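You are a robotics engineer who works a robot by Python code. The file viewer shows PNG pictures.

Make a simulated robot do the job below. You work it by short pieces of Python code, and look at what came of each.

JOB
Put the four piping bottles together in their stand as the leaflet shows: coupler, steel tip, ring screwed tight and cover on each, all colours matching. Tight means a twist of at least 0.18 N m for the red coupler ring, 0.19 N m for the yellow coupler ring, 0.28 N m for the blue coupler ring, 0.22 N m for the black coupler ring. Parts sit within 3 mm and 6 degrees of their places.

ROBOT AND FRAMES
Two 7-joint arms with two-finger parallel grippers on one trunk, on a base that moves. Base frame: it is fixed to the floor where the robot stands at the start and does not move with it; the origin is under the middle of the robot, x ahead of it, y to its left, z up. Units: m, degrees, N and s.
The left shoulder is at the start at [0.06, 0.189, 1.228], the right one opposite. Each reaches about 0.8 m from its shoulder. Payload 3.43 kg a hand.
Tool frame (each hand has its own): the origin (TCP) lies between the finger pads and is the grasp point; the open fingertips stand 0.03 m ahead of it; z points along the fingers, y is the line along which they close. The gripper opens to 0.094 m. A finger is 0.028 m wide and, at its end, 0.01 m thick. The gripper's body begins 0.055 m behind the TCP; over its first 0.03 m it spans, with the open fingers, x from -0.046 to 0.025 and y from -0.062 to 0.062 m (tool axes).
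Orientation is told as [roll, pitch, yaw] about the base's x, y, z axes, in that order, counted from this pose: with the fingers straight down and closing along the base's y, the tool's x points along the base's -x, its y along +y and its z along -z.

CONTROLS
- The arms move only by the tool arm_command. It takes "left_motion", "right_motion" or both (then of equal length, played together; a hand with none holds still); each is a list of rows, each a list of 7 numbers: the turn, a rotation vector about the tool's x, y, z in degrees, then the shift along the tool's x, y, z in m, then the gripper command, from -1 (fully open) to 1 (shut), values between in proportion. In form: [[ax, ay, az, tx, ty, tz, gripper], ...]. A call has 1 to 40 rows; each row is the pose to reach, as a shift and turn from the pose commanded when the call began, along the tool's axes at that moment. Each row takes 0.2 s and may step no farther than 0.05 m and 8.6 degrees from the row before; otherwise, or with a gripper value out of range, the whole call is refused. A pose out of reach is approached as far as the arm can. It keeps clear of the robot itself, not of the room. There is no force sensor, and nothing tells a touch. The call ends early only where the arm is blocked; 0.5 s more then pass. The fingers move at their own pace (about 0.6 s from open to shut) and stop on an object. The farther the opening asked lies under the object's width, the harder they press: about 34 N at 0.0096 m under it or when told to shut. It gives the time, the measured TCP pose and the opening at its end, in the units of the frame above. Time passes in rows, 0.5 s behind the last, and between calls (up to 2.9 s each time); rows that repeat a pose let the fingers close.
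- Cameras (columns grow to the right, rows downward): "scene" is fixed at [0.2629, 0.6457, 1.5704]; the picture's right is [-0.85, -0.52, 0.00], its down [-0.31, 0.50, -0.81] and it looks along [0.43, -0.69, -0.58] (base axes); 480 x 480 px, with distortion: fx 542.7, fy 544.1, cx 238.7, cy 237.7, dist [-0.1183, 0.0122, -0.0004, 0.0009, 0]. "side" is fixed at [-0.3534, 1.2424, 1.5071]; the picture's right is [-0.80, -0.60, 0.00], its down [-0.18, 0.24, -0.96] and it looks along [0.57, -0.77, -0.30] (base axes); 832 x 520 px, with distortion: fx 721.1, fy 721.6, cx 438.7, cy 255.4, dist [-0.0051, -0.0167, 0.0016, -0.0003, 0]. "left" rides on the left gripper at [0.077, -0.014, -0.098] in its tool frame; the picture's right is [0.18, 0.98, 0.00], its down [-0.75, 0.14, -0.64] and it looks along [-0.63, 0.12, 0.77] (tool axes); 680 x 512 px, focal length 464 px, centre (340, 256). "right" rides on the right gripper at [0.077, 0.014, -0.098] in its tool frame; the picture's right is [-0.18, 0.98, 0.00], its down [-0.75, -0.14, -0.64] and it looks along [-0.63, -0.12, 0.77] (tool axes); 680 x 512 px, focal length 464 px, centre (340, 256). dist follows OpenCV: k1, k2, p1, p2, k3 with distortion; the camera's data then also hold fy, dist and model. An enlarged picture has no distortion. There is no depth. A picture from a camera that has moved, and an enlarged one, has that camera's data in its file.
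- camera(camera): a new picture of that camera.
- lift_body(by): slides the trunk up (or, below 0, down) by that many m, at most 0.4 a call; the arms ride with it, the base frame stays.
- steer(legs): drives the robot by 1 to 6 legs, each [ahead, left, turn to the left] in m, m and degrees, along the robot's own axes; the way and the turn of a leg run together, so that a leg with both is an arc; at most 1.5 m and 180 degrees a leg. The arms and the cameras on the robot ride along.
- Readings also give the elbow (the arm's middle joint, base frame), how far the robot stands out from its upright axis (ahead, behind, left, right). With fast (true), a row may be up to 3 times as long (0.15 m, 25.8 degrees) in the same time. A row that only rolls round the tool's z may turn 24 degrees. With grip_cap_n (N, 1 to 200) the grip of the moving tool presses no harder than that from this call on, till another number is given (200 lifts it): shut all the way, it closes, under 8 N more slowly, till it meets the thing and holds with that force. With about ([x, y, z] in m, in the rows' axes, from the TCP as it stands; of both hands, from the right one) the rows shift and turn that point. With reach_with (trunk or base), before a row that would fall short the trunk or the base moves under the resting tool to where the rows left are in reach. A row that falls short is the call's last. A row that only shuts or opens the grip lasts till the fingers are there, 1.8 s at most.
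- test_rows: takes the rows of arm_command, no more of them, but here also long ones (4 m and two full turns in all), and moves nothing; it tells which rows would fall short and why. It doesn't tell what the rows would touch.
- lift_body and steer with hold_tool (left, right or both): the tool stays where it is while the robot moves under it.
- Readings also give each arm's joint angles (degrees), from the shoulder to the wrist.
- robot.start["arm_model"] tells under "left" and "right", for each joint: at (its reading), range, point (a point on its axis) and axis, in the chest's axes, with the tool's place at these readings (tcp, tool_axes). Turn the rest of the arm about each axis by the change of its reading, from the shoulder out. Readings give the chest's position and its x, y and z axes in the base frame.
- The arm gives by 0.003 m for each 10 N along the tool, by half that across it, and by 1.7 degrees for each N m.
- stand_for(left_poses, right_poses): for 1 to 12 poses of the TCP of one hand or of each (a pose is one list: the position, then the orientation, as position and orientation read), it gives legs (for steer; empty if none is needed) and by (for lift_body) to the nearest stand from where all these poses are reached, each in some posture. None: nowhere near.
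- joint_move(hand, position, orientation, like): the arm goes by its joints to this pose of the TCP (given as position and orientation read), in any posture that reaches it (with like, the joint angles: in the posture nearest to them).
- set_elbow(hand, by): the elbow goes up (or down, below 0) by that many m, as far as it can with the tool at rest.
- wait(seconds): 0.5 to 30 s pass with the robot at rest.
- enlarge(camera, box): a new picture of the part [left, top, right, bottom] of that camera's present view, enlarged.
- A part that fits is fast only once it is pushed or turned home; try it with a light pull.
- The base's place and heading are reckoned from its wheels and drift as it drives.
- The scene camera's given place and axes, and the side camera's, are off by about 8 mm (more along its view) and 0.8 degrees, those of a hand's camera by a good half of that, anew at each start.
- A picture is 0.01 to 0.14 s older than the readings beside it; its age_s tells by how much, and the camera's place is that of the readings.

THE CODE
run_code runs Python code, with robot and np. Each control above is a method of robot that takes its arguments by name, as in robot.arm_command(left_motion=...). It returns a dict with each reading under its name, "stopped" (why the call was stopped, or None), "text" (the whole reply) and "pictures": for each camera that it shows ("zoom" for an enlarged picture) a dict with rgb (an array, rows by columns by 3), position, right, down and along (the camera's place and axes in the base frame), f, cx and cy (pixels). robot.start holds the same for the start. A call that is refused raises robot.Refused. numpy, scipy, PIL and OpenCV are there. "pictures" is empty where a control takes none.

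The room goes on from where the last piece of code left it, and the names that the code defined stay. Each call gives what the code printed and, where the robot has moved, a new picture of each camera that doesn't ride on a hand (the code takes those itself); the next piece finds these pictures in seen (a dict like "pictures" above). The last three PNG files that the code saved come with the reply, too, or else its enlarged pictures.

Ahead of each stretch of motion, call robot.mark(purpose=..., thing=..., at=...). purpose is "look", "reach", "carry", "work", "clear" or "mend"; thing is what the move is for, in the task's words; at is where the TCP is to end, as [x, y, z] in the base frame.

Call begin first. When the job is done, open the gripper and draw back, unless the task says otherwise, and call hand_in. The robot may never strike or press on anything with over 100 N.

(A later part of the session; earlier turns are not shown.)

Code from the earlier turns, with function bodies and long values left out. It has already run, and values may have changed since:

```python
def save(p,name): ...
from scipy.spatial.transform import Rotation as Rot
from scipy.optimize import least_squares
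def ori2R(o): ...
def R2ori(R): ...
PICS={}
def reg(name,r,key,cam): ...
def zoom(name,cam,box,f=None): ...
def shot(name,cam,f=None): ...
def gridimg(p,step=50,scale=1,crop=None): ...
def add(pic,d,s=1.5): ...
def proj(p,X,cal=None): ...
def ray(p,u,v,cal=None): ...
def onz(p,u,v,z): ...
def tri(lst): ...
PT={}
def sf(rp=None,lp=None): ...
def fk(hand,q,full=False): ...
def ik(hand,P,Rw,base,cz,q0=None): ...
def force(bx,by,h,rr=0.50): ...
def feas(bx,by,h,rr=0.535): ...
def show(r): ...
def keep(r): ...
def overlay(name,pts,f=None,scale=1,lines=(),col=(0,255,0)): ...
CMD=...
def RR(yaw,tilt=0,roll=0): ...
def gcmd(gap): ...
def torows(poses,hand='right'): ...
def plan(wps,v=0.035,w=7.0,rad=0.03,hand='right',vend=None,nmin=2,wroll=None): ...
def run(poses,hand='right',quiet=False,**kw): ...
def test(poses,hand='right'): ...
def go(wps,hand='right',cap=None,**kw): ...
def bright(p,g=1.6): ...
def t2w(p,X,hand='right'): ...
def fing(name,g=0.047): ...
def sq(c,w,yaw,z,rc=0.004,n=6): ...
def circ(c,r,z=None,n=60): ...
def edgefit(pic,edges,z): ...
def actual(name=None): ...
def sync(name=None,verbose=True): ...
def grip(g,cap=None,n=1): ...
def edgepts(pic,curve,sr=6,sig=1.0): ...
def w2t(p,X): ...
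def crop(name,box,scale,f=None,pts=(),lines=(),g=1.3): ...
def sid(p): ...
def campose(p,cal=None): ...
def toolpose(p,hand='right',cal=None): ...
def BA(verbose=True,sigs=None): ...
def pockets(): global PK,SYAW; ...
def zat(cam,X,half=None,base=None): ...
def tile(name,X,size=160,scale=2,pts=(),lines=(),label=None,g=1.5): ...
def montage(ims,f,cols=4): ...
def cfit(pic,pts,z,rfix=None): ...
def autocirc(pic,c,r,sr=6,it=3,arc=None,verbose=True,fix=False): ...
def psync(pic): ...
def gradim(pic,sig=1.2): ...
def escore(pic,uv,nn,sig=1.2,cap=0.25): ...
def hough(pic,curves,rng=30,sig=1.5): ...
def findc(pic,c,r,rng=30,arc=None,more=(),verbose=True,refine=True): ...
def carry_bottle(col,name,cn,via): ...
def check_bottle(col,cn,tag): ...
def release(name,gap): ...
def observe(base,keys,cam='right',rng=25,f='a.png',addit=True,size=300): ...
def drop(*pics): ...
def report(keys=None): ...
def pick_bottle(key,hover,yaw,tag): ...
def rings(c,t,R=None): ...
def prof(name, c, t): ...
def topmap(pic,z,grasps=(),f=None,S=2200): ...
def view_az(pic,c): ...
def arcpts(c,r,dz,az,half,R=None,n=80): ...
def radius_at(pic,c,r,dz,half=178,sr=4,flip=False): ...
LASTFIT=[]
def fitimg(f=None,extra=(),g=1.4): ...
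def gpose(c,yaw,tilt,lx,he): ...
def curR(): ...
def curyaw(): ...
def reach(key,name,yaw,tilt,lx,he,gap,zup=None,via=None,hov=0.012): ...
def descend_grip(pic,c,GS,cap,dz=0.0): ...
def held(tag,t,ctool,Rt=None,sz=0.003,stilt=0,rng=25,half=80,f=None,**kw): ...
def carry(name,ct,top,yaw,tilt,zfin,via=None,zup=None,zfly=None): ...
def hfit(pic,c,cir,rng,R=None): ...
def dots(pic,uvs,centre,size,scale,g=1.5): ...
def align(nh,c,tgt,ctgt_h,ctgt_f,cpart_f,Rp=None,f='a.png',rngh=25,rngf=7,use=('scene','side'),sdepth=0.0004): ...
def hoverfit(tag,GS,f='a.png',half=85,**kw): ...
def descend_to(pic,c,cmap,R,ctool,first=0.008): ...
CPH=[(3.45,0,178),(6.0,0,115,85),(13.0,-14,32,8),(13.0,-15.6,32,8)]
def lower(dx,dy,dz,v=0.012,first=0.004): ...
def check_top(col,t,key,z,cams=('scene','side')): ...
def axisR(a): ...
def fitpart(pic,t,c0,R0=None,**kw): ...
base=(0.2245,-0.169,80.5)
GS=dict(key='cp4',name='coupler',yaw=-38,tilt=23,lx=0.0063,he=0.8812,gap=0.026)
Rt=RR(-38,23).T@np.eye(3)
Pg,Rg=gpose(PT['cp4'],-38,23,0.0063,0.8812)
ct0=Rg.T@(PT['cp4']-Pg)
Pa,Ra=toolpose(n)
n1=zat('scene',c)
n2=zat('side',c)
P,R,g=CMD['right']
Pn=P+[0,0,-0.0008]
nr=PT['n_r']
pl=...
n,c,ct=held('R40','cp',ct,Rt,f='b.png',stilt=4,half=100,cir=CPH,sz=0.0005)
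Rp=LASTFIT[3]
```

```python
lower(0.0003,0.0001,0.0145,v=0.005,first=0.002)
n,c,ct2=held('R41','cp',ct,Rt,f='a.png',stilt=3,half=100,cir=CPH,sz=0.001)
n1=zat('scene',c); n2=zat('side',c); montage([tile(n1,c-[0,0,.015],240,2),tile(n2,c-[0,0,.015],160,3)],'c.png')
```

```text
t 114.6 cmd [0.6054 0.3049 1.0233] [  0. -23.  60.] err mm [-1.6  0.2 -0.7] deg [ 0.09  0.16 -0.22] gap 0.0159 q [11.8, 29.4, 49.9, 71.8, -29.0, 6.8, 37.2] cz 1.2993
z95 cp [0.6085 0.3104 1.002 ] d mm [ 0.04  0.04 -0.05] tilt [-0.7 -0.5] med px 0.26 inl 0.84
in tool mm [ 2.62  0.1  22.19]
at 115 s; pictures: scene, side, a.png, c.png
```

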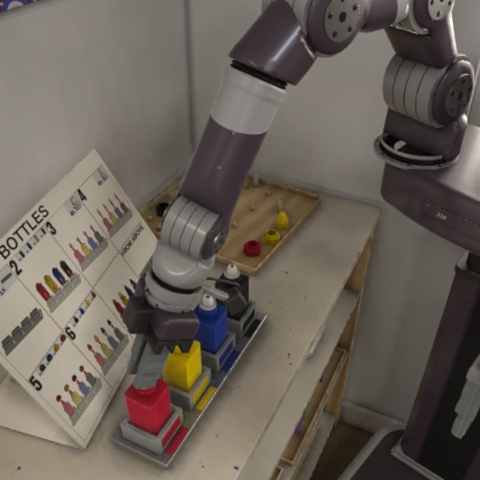

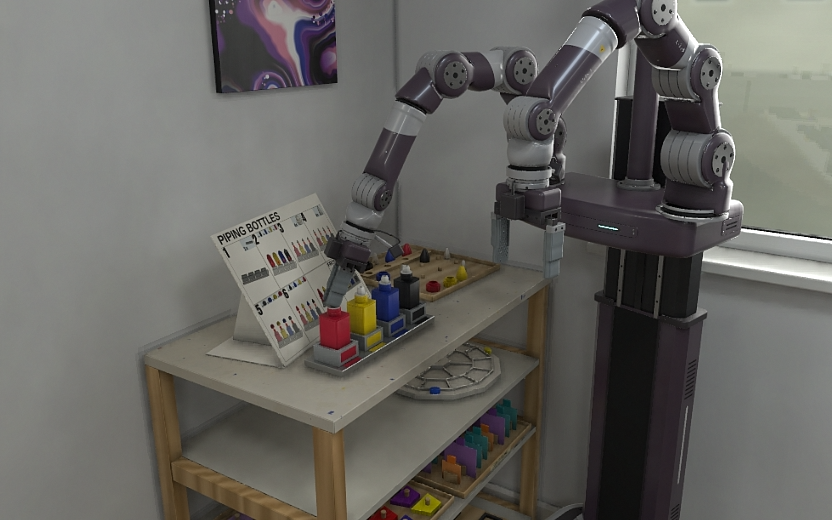

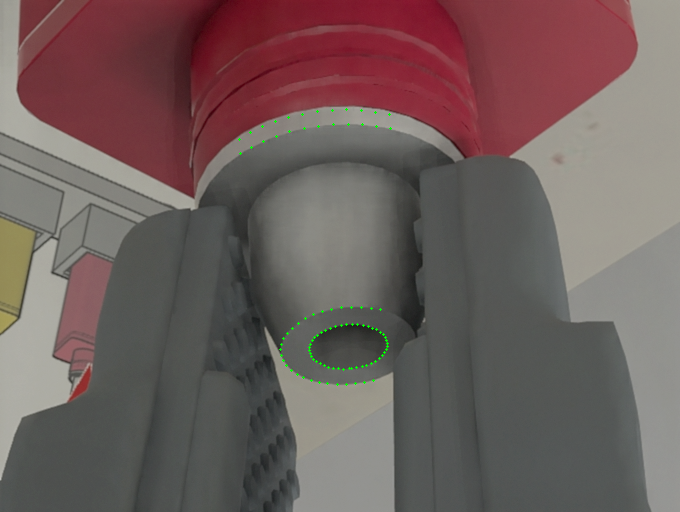

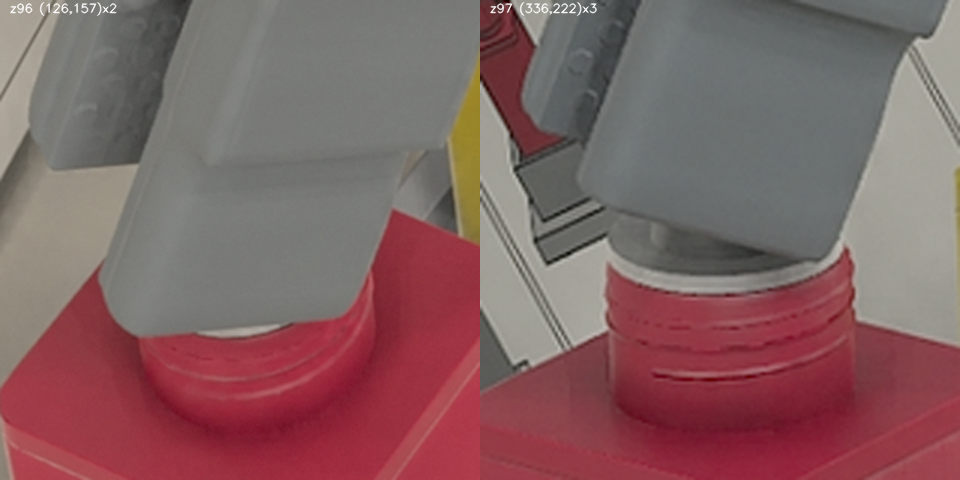

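```python
FLOOR=0.8654
GS=dict(key='tp3',name='steel tip',yaw=-56,tilt=13,lx=0.0,he=FLOOR+0.0068,gap=0.027)
Pg,R=gpose(PT['tp3'],-56,13,0,GS['he']); print(ik('right',Pg,R,base,1.298), ik('right',Pg+[0,0,0.08],R,base,1.298))
release('coupler',0.032)
pl=reach(**GS,zup=1.065,via=[((0.73,0.09,1.065),RR(22,17),None),((0.86,-0.13,1.03),RR(-20,14),None)],hov=0.008); test(pl); run(pl)
n,c=hoverfit('R42',GS,stilt=5,half=100); shot('tmp','right','b.png')
montage(check_top('r','cp','c_r',1.0017),'c.png')
```

```text
(array([ 83.9527,  85.4164,  10.1886,  37.6659, -16.27  ,  39.9075,  64.4371]), np.float64(5.918693853479887e-05)) (array([ 83.9426,  69.5623,  13.8453,  48.9756, -15.981 ,  40.7622,  64.0671]), np.float64(0.0004084275276345346))
t 115.1 cmd [0.6054 0.3049 1.0233] [  0. -23.  60.] err mm [-1.6  0.7 -0.8] deg [ 0.09  0.16 -0.32] gap 0.0318 q [11.7, 29.6, 49.5, 72.0, -28.7, 6.8, 36.9] cz 1.2992
every row is in reach
t 121.0 cmd [ 0.9787 -0.2125  0.9394] [  0. -13. -56.] err mm [ 1.9  1.  -1.7] deg [0.17 0.11 0.1 ] gap 0.0271 q [84.0, 74.3, 22.3, 34.2, -15.3, 42.2, 63.2] cz 1.3001
z98 tp [ 0.9827 -0.2161  0.8998] d mm [0.3  2.01 0.78] tilt [-2.9 -1. ] med px 0.7 inl 0.92
z99 cp [0.6087 0.31   1.0017] d mm [ 0.54 -0.22  0.  ] tilt [0. 0.] med px 0.25 inl 0.87
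at 121 s; pictures: scene, side, a.png, b.png, c.png
```

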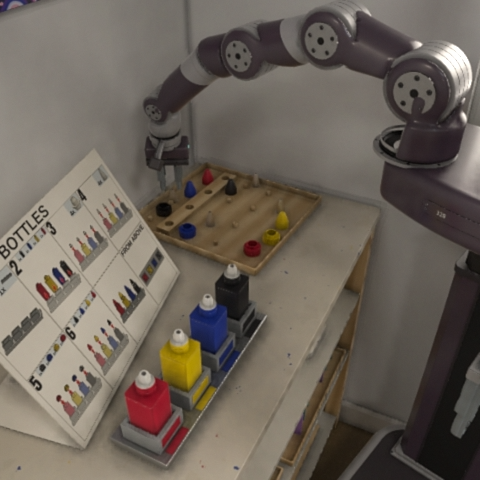

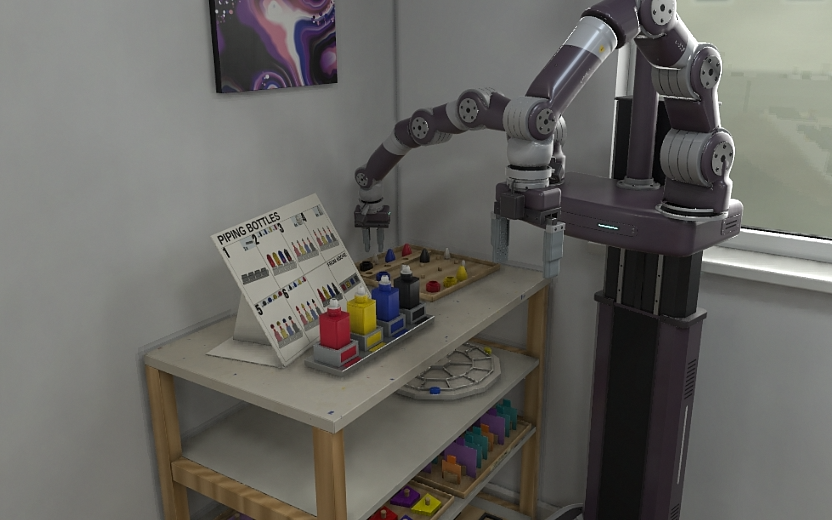

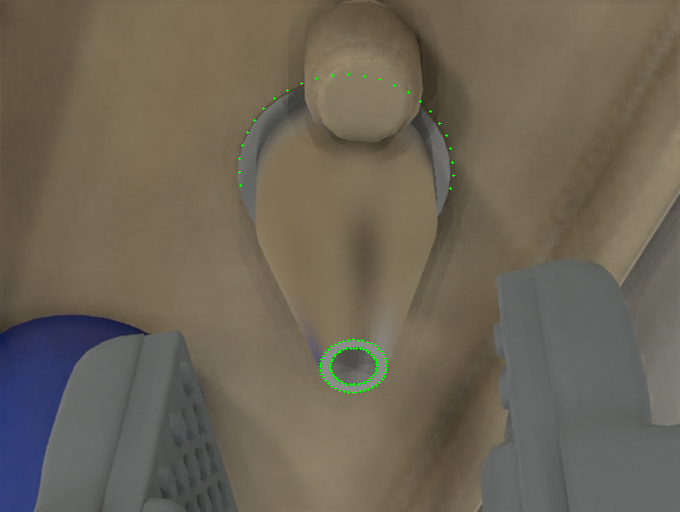

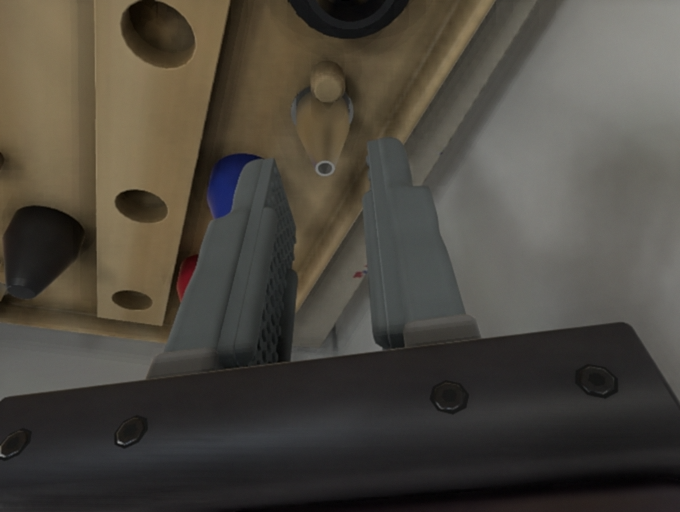

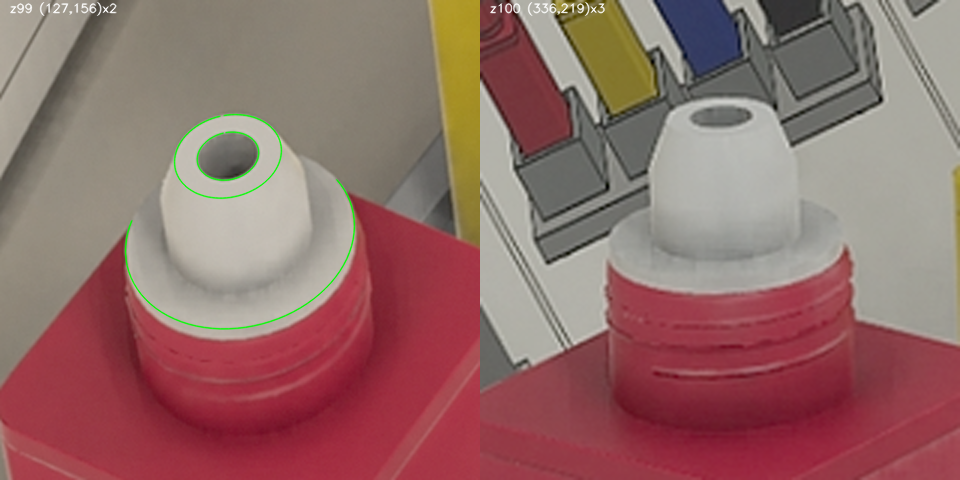

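```python
nn=zat('right',PT['tp3']-[0,0,0.027],57,'R42'); save(bright(PICS[nn],1.5),'a.png')
for ty in (0,3):
    c=fitpart(n,'tp',PT['tp3'],axisR([0,np.radians(ty),1]),rng=30,sz=0.001,stilt=8,cir=[(3.21,0,178),(2.25,0,178),(11.77,-33,42,72),(11.77,-33,42,-72)]); print(LASTFIT[3][:,2])
fitimg('b.png')
n1=zat('scene',PT['tp3']); n2=zat('side',PT['tp3'])
montage([tile(n1,PT['tp3']-[0,0,.018],160,3),tile(n2,PT['tp3']-[0,0,.018],120,4),tile('z23',PT['tp3']-[0,0,.018],160,3,lines=rings(PT['tp3'],'tp')),tile('r3d',PT['tp3']-[0,0,.018],160,3,lines=rings(PT['tp3'],'tp'))],'c.png')
```

```text
z98 tp [ 0.9829 -0.2165  0.8993] d mm [0.49 1.57 0.25] tilt [-2.9 -0.8] med px 0.67 inl 0.92
[-0.0141  0.0509  0.9986]
z98 tp [ 0.9831 -0.2169  0.8989] d mm [ 0.63  1.23 -0.15] tilt [-0.5 -0.9] med px 0.27 inl 0.94
[-0.0153  0.0608  0.998 ]
at 121 s; pictures: a.png, b.png, c.png
```

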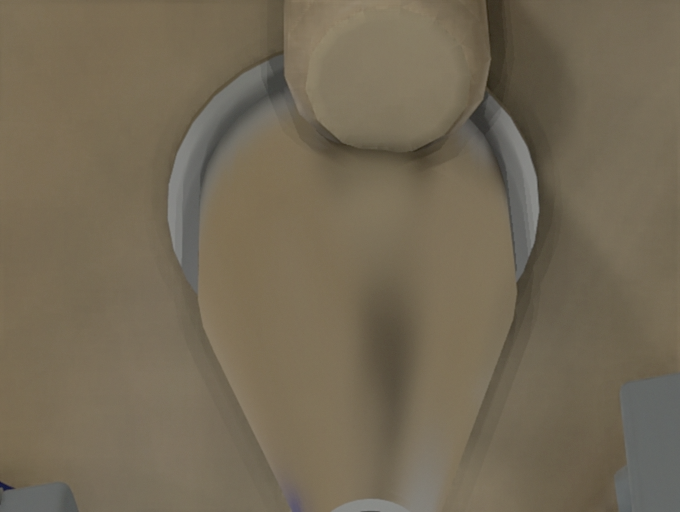

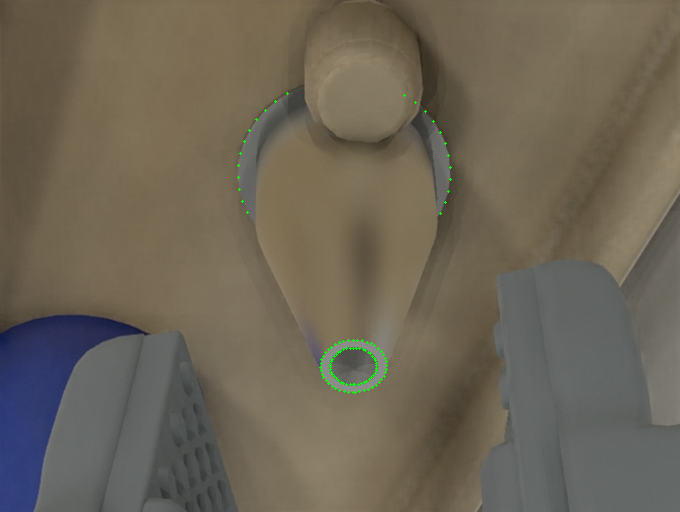

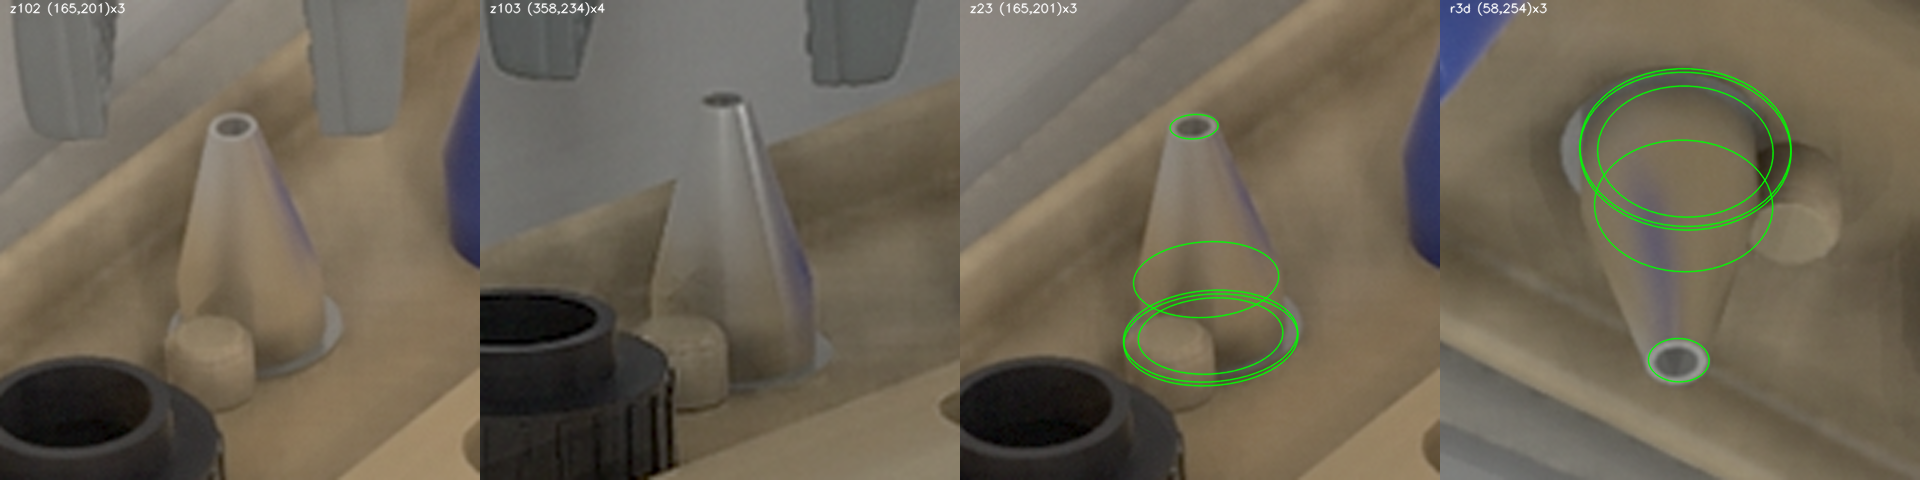

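```python
ax=LASTFIT[3][:,2].copy(); h=c[2]-GS['he']; sh=-h*ax*[1,1,0]
print('rim inner', [ (onz('R42',u,v,0.8765)-c+PT['tp3']).round(4) for u,v in [(392,137),(470,20),(305,280)]])
cs=c+sh; PT['tp3s']=PT['tp3']+sh; G2=dict(GS,key='tp3s')
descend_grip(n,cs,G2,15)
R=RR(-56,13); Rt=R.T@axisR(ax); ct0=R.T@(PT['tp3']-CMD['right'][0]); print(ct0*1000)
TPH=[(3.21,0,178),(2.25,0,178),(11.77,-33,35,60),(11.77,-33,35,-60)]
n,c,ct=held('R43','tp',ct0,Rt,f='a.png',stilt=3,half=100,sz=0.001,cir=TPH)
n1=zat('scene',PT['tp3']); n2=zat('side',PT['tp3'])
montage([tile(n1,PT['tp3']-[0,0,.018],160,3),tile(n2,PT['tp3']-[0,0,.018],120,4)],'c.png')
```

```text
rim inner [array([ 1.0079, -0.2133,  0.8767]), array([ 1.0088, -0.1663,  0.8767]), array([ 1.0101, -0.3129,  0.8767])]
move mm [ -0.75  -2.07 -37.01]
t 122.5 cmd [ 0.9791 -0.2141  0.9014] [  0. -13. -56.] err mm [-1.7 -0.4  0.3] deg [0.17 0.11 0.1 ] gap 0.0271 q [84.4, 82.6, 19.0, 29.6, -15.3, 41.8, 62.9] cz 1.3001
[-4.5014  0.5669  3.5114]
z104 tp [ 0.9824 -0.217   0.8981] d mm [1.59 0.95 0.14] tilt [-0.2 -0.3] med px 0.5 inl 0.86
in tool mm [-4.63  2.42  3.4 ]
at 122 s; pictures: scene, side, a.png, c.png
```

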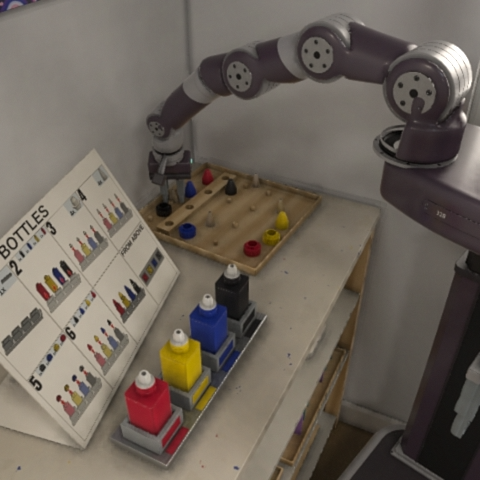

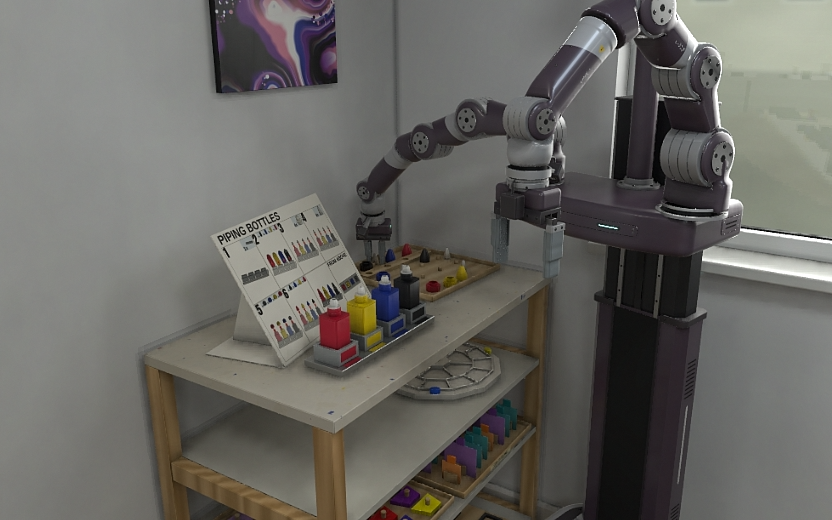

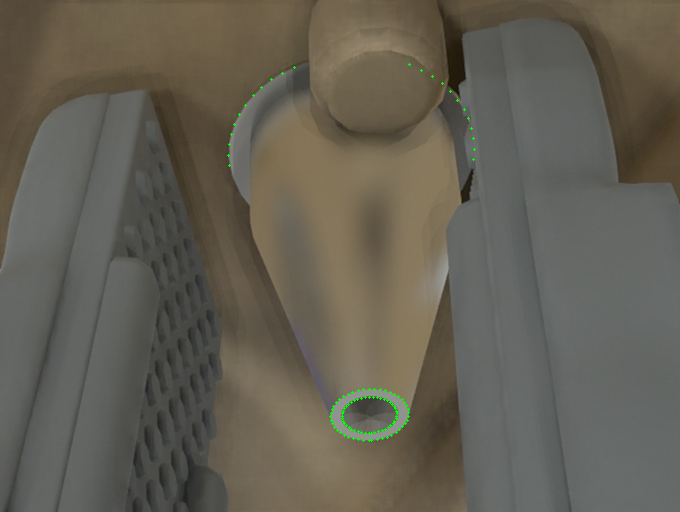

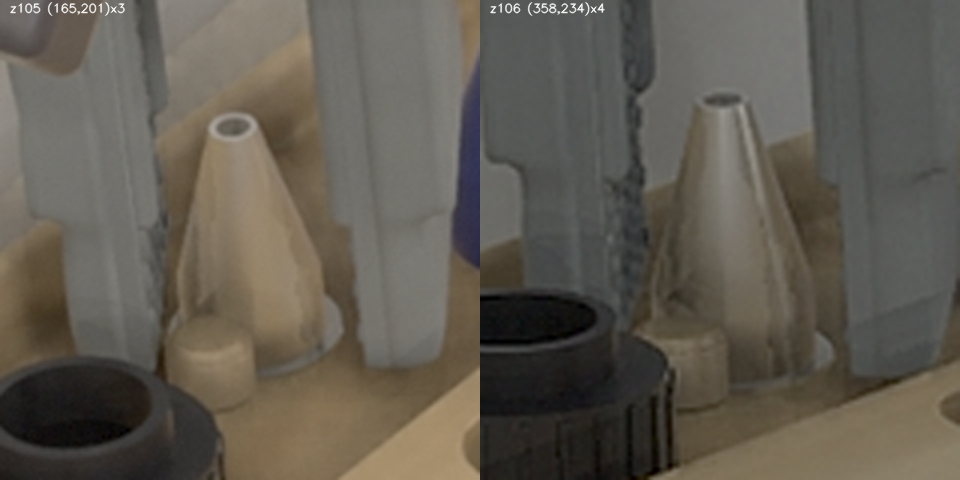

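```python
P,R,g=CMD['right']; Pn=P+R[:,1]*0.0017
run([(P+R[:,1]*0.001,R,gcmd(0.0235)),(Pn,R,gcmd(0.022)),(Pn,R,1.0)],grip_cap_n=15)
TPH2=[(3.21,0,178),(2.25,0,178),(11.77,-33,14,38)]
n,c,ct=held('R44','tp',ct*[1,0,1],Rt,f='a.png',stilt=3,half=100,sz=0.0005,cir=TPH2); print(LASTFIT[3][:,2])
n1=zat('scene',PT['tp3']); n2=zat('side',PT['tp3'])
montage([tile(n1,PT['tp3']-[0,0,.018],160,3),tile(n2,PT['tp3']-[0,0,.018],120,4)],'c.png')
```

```text
t 127.1 cmd [ 0.9805 -0.2132  0.9014] [  0. -13. -56.] err mm [-1.3  0.5 -1.3] deg [-0.03 -0.14 -0.38] gap 0.0196 q [84.2, 82.9, 18.8, 29.3, -15.3, 41.8, 63.4] cz 1.3001
z107 tp [ 0.9845 -0.2174  0.9   ] d mm [ 1.02 -0.31  0.24] tilt [-1.7 -0.3] med px 0.45 inl 0.83
in tool mm [-5.49  0.68  3.35]
[-0.0223  0.0891  0.9958]
at 127 s; pictures: scene, side, a.png, c.png
```

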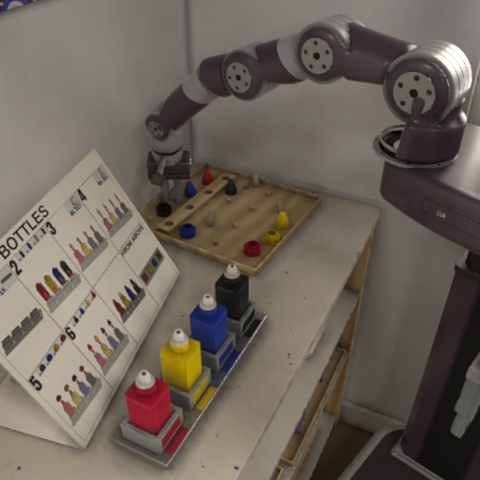

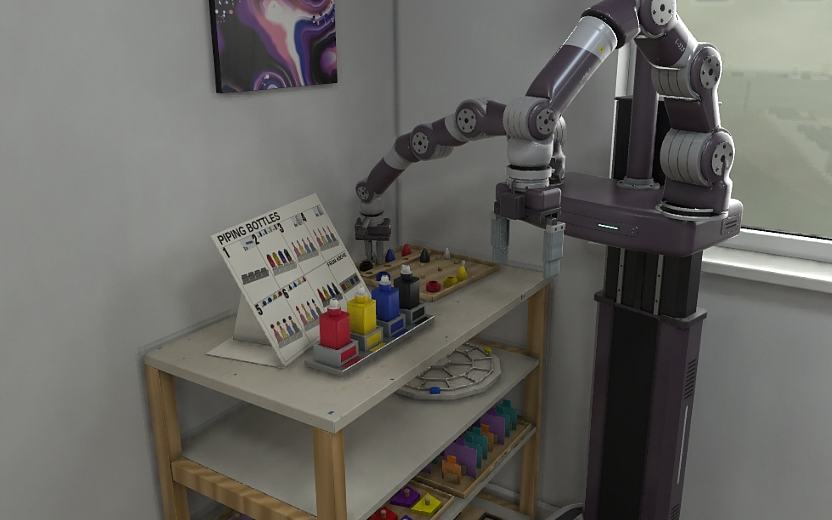

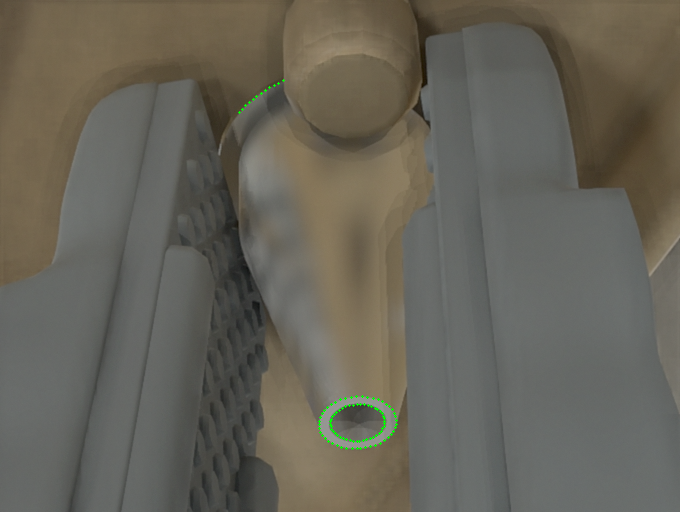

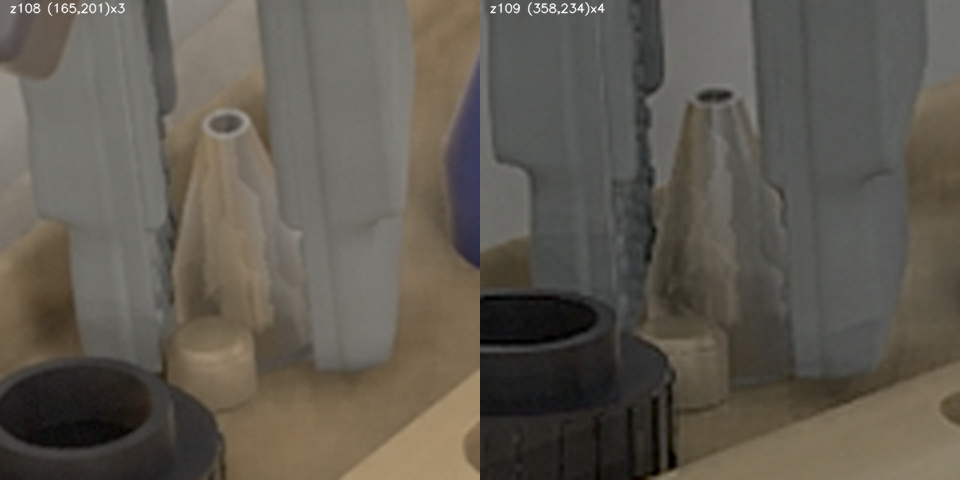

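```python
Rt=toolpose(n)[1].T@LASTFIT[3]; tl=np.degrees(np.arctan2(-Rt[0,2],-Rt[2,2])); print('lean to keep',tl, Rt[:,2])
P,R,g=CMD['right']; P1=P+[0.0007,-0.0043,0.0002]
cr=PT['c_r']; Rp=RR(-20,tl); Pt=np.array([cr[0],cr[1],1.0017+0.005+0.0336])-Rp@ct
robot.mark(purpose='carry',thing='steel tip',at=[float(Pt[0]),float(Pt[1]),float(Pt[2]-0.019)])
pre=[(P+(P1-P)*0.5,R,g),(P1,R,g),(P1+[0,-0.0003,0.004],R,g)]
sv=[x.copy() if hasattr(x,'copy') else x for x in CMD['right']]; CMD['right'][0]=pre[-1][0]
pl=plan([(P1+[0,0,0.07],None,None),((0.85,-0.10,1.04),RR(-40,11),None),((0.72,0.12,1.08),RR(-28,tl),None),((Pt[0],Pt[1],1.075),Rp,None),(Pt,None,None)],v=0.04,rad=0.04)
CMD['right']=sv; test(pre+pl); run(pre+pl)
TPH=[(3.21,0,178),(2.25,0,178),(11.77,-33,38,8)]
n,c,ct=held('R45','tp',ct,Rt,f='a.png',stilt=5,half=110,sz=0.0007,cir=TPH,rng=35); Rp=LASTFIT[3]; print(Rp[:,2])
n1=zat('scene',c-[0,0,.03]); n2=zat('side',c-[0,0,.03]); montage([tile(n1,c-[0,0,.035],300,2),tile(n2,c-[0,0,.035],200,3)],'c.png')
```

```text
lean to keep 8.031952037909031 [-0.1397  0.0326 -0.9897]
every row is in reach
t 132.5 cmd [0.6029 0.3114 1.0429] [  0.  -8. -20.] err mm [-2.7 -1.3  0.4] deg [ 0.14  0.09 -0.09] gap 0.0184 q [9.2, 42.2, 36.5, 56.4, -11.0, 45.4, 99.3] cz 1.3002
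z110 tp [0.605  0.3103 1.0401] d mm [-1.29  1.57 -0.04] tilt [-0.5  0. ] med px 1.44 inl 0.42
in tool mm [-3.75  1.7   3.16]
[0.0145 0.0387 0.9991]
at 133 s; pictures: scene, side, a.png, c.png
```

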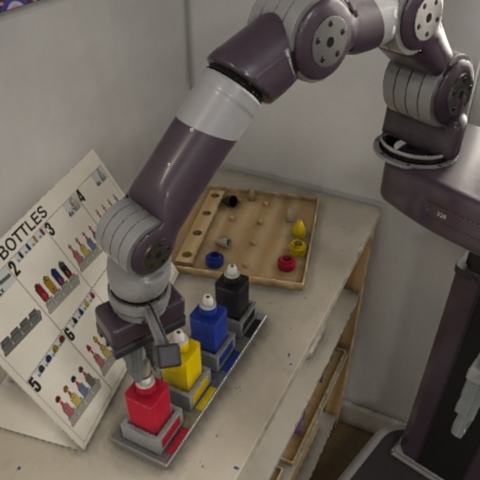

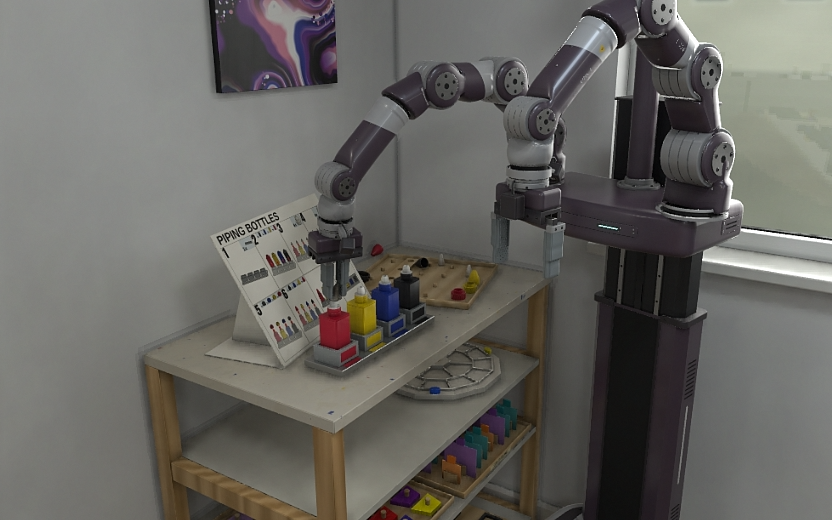

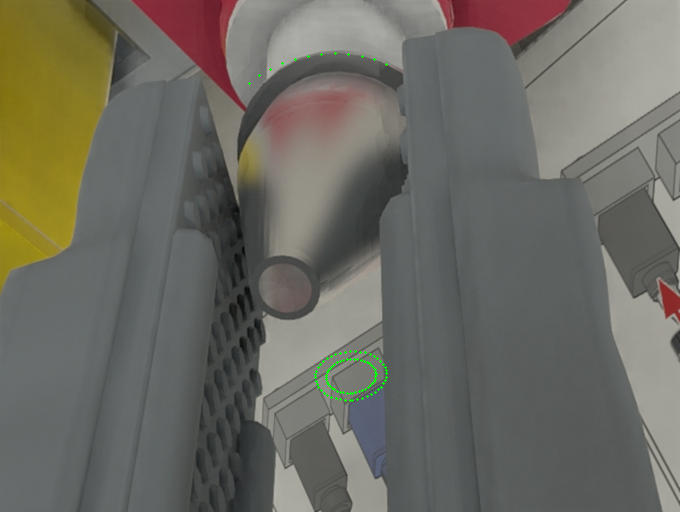

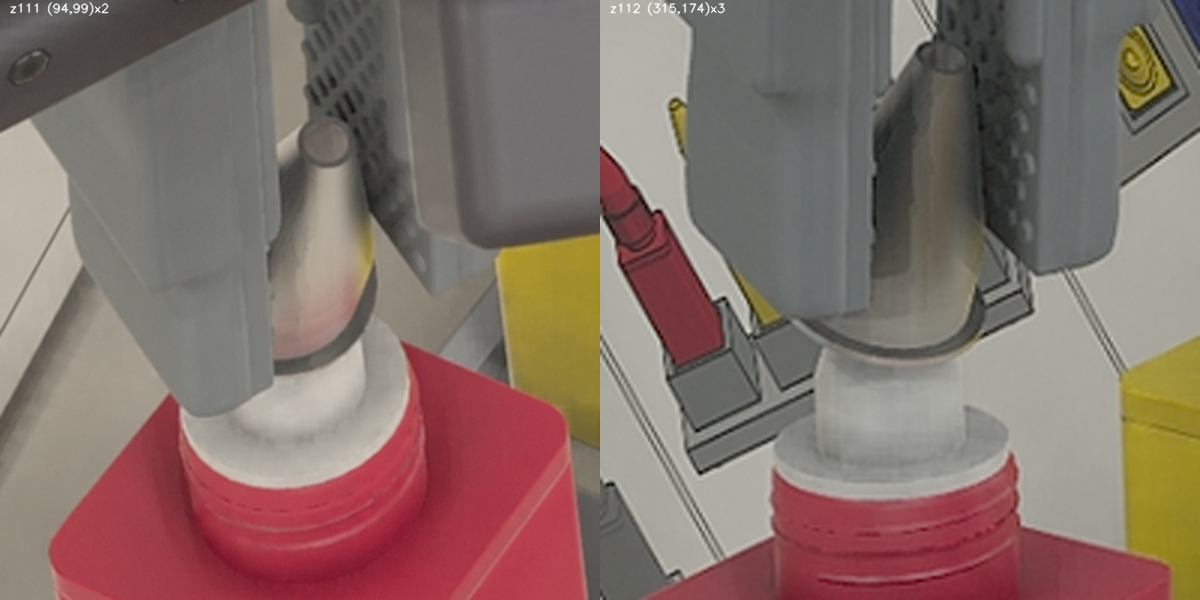

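```python
zoom('m_s1','scene',[165,165,335,335],'a.png'); zoom('m_d1','side',[345,225,515,331],'b.png'); shot('m_r','right','c.png');None
```

```text
at 133 s; pictures: a.png, b.png, c.png
```

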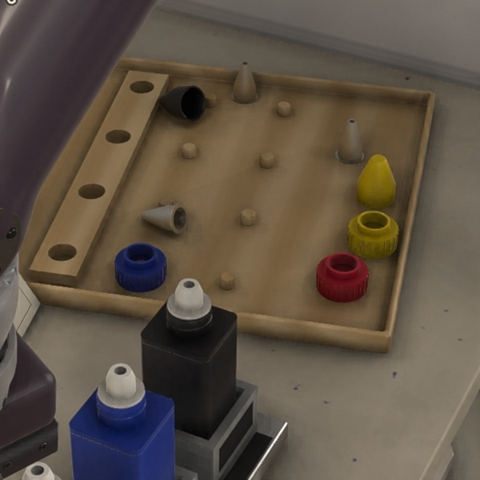

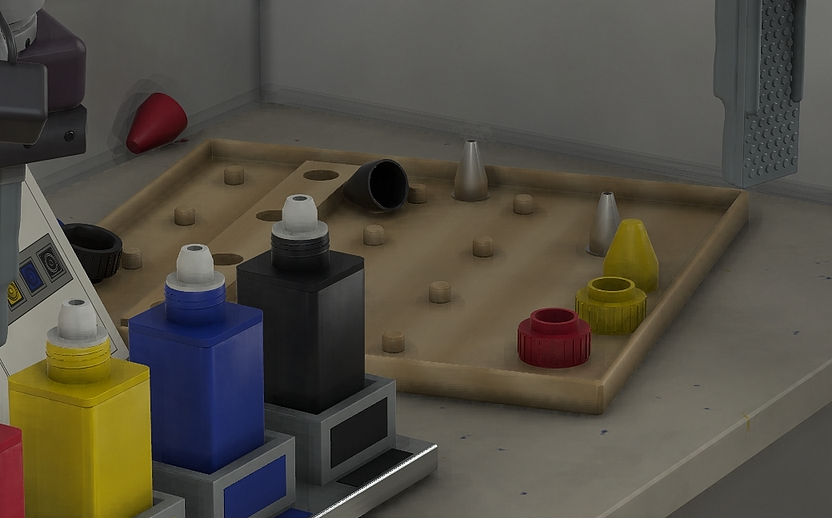

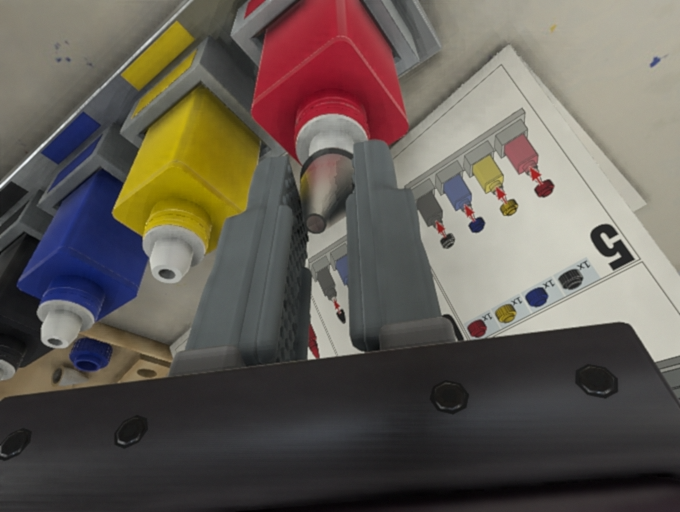

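```python
top=tri([('z110',288,287),('z111',257,170.5),('z112',429,193)]); print(top,[proj(p,top) for p in ('z110','z111','z112')])
def multifit(pics,cirs,c0,ax0,stop=True,sr=(8,4,3),verbose=True):
    """fit a turned part's top c and axis to edges in several pictures; hand pictures share one pose offset"""
    x=np.r_[c0,0,0,0,0,0]; R0=axisR(ax0)
    def curves(x,pic,cir):
        R=Rot.from_rotvec(R0@np.array([x[3],x[4],0])).as_matrix()@R0; c=x[:3]-(x[5:8] if PICS[pic]['cam']=='right' else 0)
        o=R.T@(campose(PICS[pic])[1]-c); az=np.degrees(np.arctan2(o[1],o[0]))
        return [arcpts(c,ci[0]/1000,ci[1]/1000,az+(ci[3] if len(ci)>3 else 0),ci[2],R,max(24,int(ci[2]/2))) for ci in cir],R
    for s_ in sr:
        data=[]
        for pic,cir in zip(pics,cirs):
            for j,cv in enumerate(curves(x,pic,cir)[0]):
                k=1 if PICS[pic]['cam']=='right' else 0.6
                pts,w=edgepts(pic,cv,max(2,s_*k))
                if len(pts)<5: continue
                pts=pts[w>0.35*np.median(w)]; uv=proj(pic,cv); tg=np.gradient(uv,axis=0); nn=np.c_[tg[:,1],-tg[:,0]]; nn/=np.linalg.norm(nn,axis=1)[:,None]
                ii=np.argmin(np.linalg.norm(pts[:,None]-uv[None],axis=2),axis=1); data.append((pic,j,ii,pts,nn[ii]))
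        def f(x):
            cs={pic:curves(x,pic,cir)[0] for pic,cir in zip(pics,cirs)}
            a=np.concatenate([((proj(pic,cs[pic][j])[ii]-pts)*nn).sum(1) for pic,j,ii,pts,nn in data])
            return np.r_[np.sign(a)*np.sqrt(np.log1p((a/0.8)**2))*0.8,x[5:8]/0.0007*2,(x[:3]-c0)/0.003]
        s=least_squares(f,x,x_scale=[.001]*3+[.02]*2+[.001]*3); x=s.x
    R=curves(x,pics[0],cirs[0])[1]
    if verbose: print('c',x[:3].round(5),'axis',R[:,2],'stop',(x[5:8]*1000).round(2),'med',np.median(abs(s.fun)).round(2))
    ims=[]
    for pic,cir in zip(pics,cirs):
        uvs=[proj(pic,cv) for cv in curves(x,pic,cir)[0]]; al=np.concatenate(uvs); sz=int(min(470,max(np.ptp(al,axis=0))*1.5+20))
        ims.append(dots(pic,uvs,(al.min(0)+al.max(0))/2,sz,480/sz))
    return x[:3],R,x[5:8],ims
base_c=tri([('z110',322,135),('z111',94+286/2,99+305/2),('z112',315+(890-600)/3,174+305/3)]); a0=top-base_c; print(base_c,np.linalg.norm(a0),a0/np.linalg.norm(a0))
c,Rp,so,ims=multifit(['z110','z111','z112'],[[(3.21,0,178),(2.25,0,178),(11.77,-33,45,0)],[(3.21,0,178),(11.77,-33,45,20)],[(3.21,0,178),(11.77,-33,70,0)]],top,a0); montage(ims,'a.png')
```

```text
[0.598  0.3091 1.0346] [array([297.5626, 290.7168]), array([259.4202, 169.9904]), array([430.1296, 193.707 ])]
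[0.6068 0.3092 1.0032] 0.03254319741179044 [-0.2701 -0.0033  0.9628]
c [0.598  0.3098 1.0353] axis [-0.305  -0.0004  0.9524] stop [ 0.84  0.48 -0.07] med 0.78
at 133 s; pictures: a.png
```

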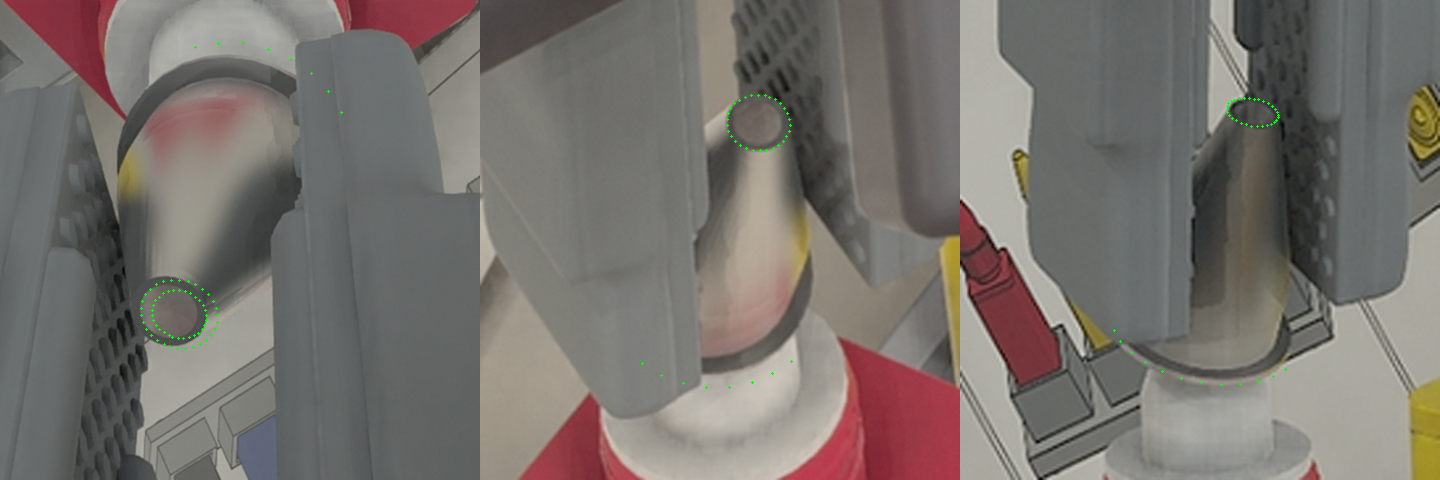

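```python
def ptsfit(items,c0,ax0,sstop=0.0007):
    """items: (pic,r_mm,dz_mm,[pixels]); distance of pixels to the projected circle"""
    R0=axisR(ax0)
    def pose(x): return x[:3],Rot.from_rotvec(R0@np.array([x[3],x[4],0])).as_matrix()@R0
    def f(x):
        c,R=pose(x); out=[]
        for pic,r,dz,pts in items:
            cc=c-(x[5:8] if PICS[pic]['cam']=='right' else 0)
            uv=proj(pic,arcpts(cc,r/1000,dz/1000,0,180,R,361)); pts=np.array(pts,float)
            i=np.argmin(np.linalg.norm(pts[:,None]-uv[None,:-1],axis=2),axis=1); t=uv[i+1]-uv[i]; t/=np.linalg.norm(t,axis=1)[:,None]
            d=pts-uv[i]; out.append((d[:,0]*t[:,1]-d[:,1]*t[:,0])/(1.2 if PICS[pic]['cam']=='right' else 0.6))
        return np.r_[np.concatenate(out),x[5:8]/sstop]
    s=least_squares(f,np.r_[c0,0,0,0,0,0],x_scale=[.001]*3+[.02]*2+[.001]*3,diff_step=None); c,R=pose(s.x)
    print('c',c.round(5),'axis',R[:,2],'stop',(s.x[5:8]*1000).round(2),'rms',np.sqrt(np.mean(s.fun**2)).round(2)); return c,R,s.x[5:8]
T=lambda pts,x0,y0,s,ox=0:[(x0+(u-ox+.5)/s-.5,y0+(v+.5)/s-.5) for u,v in pts]
items=[('z110',3.21,0,[(258,287),(319,288),(288,256),(289,319)]),('z110',11.77,-33,[(238,160),(243,120),(262,88),(290,65),(330,54),(370,57),(400,69)]),
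 ('z111',3.21,0,T([(301,143),(351,143),(326,118),(326,169)],94,99,2)),('z111',11.77,-33,T([(276,375),(300,372),(330,362),(355,342),(372,315),(377,285)],94,99,2)),
 ('z112',3.21,0,T([(917,55),(966,60),(941,43),(941,71)],315,174,3,600)),('z112',11.77,-33,T([(800,325),(830,345),(870,357),(910,360),(950,352),(978,335),(985,310)],315,174,3,600))]
c,Rp,so=ptsfit(items,top,[-0.33,0,0.94])
bc=c-Rp[:,2]*0.0336; print('base centre',bc,(bc-PT['c_r'])*1000)
montage([tile('z110',c-so-Rp[:,2]*.018,400,1.2,lines=rings(c-so,'tp',Rp)),tile('z111',bc,300,1.6,lines=rings(c,'tp',Rp)+rings(PT['c_r'],'cp')[:4]),tile('z112',bc,240,2,lines=rings(c,'tp',Rp)+rings(PT['c_r'],'cp')[:4])],'a.png')
Pa,Ra=toolpose('z110'); print('axis in tool',Ra.T@Rp[:,2],'base in tool',Ra.T@(bc-so-Pa)*1000)
```

```text
c [0.5983 0.3097 1.035 ] axis [-0.3608  0.0189  0.9324] stop [1.31 0.86 0.21] rms 1.63
base centre [0.6104 0.309  1.0037] [ 1.7281 -0.9417  1.9989]
axis in tool [ 0.2142 -0.1066 -0.971 ] base in tool [-3.2688  1.0862 40.0748]
at 133 s; pictures: a.png
```

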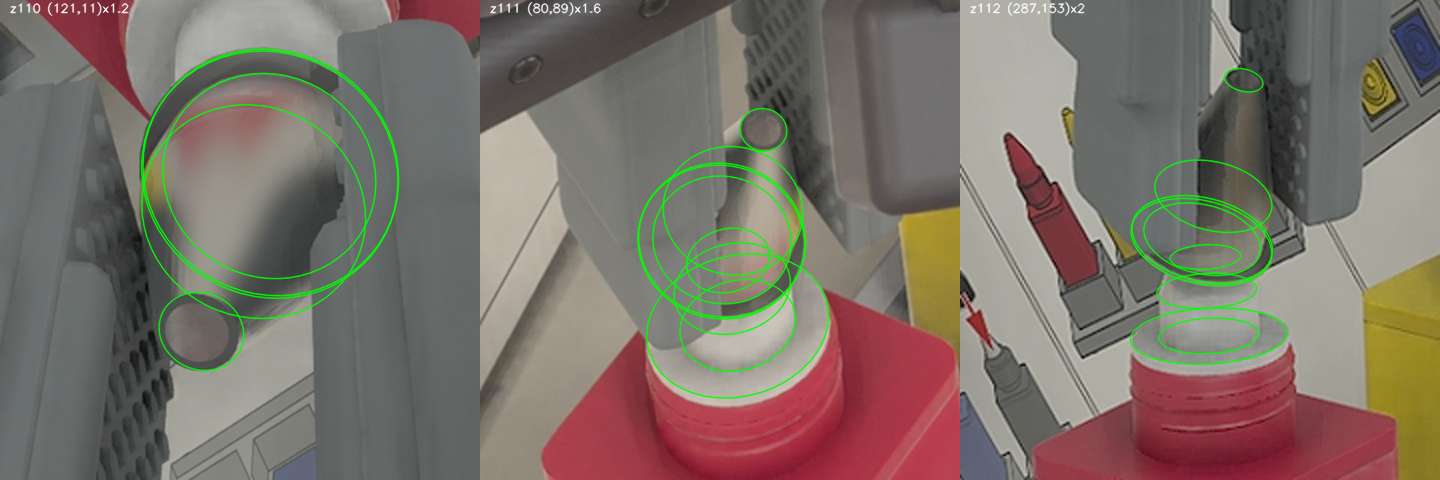

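```python
def turn_about(Xp,dR,shift,n=None,g=None):
    """rows that turn the tool by dR about the world point Xp (given in the frame of my commanded pose) and shift it"""
    P,R,g0=CMD['right']; rv=Rot.from_matrix(dR).as_rotvec(); n=n or int(np.ceil(np.degrees(np.linalg.norm(rv))/5))+2; out=[]
    for s in (1-np.cos(np.linspace(0,np.pi,n+1)[1:]))/2:
        D=Rot.from_rotvec(rv*s).as_matrix(); out.append((Xp+np.array(shift)*s+D@(P-Xp),D@R,g0 if g is None else g))
    return out
bt=Ra.T@(bc-so-Pa); axt=Ra.T@Rp[:,2]; ctip=Ra.T@(c-so-Pa)
P,R,g=CMD['right']; Xp=P+R@bt; dR=axisR(Rp[:,2]).T
rows=turn_about(Xp,dR,[-0.0015,0.0009,0.0025]); test(rows)
robot.mark(purpose='mend',thing='steel tip',at=[float(v) for v in rows[-1][0]-[0,0,0.018]])
run(rows)
Rt=Ra.T@Rp
actual('R46'); c0=t2w('R46',ctip); nh=zat('right',c0-[0,0,.018],110,'R46'); n1=zat('scene',c0-[0,0,.03]); n2=zat('side',c0-[0,0,.03])
Rw=toolpose('R46')[1]@Rt; print(c0,Rw[:,2],(c0-Rw[:,2]*.0336-PT['c_r'])*1000)
save(bright(PICS[nh],1.4),'a.png')
montage([tile(n1,c0-[0,0,.035],300,2),tile(n2,c0-[0,0,.035],200,3)],'b.png')
montage([tile(n1,c0-[0,0,.035],300,2,lines=rings(c0,'tp',Rw)+rings(PT['c_r'],'cp')[:4]),tile(n2,c0-[0,0,.035],200,3,lines=rings(c0,'tp',Rw)+rings(PT['c_r'],'cp')[:4])],'c.png')
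```

```text
every row is in reach
t 134.4 cmd [0.6161 0.3115 1.0459] [ -6.2  12.2 -20.2] err mm [-2.5 -1.6 -2.4] deg [-0.03  0.19 -0.05] gap 0.0184 q [18.4, 58.0, 13.3, 62.0, 13.8, 55.4, 72.9] cz 1.3019
[0.6073 0.3113 1.0379] [0.0006 0.0022 1.    ] [-1.3588  1.2063  2.587 ]
at 134 s; pictures: scene, side, a.png, b.png, c.png
```

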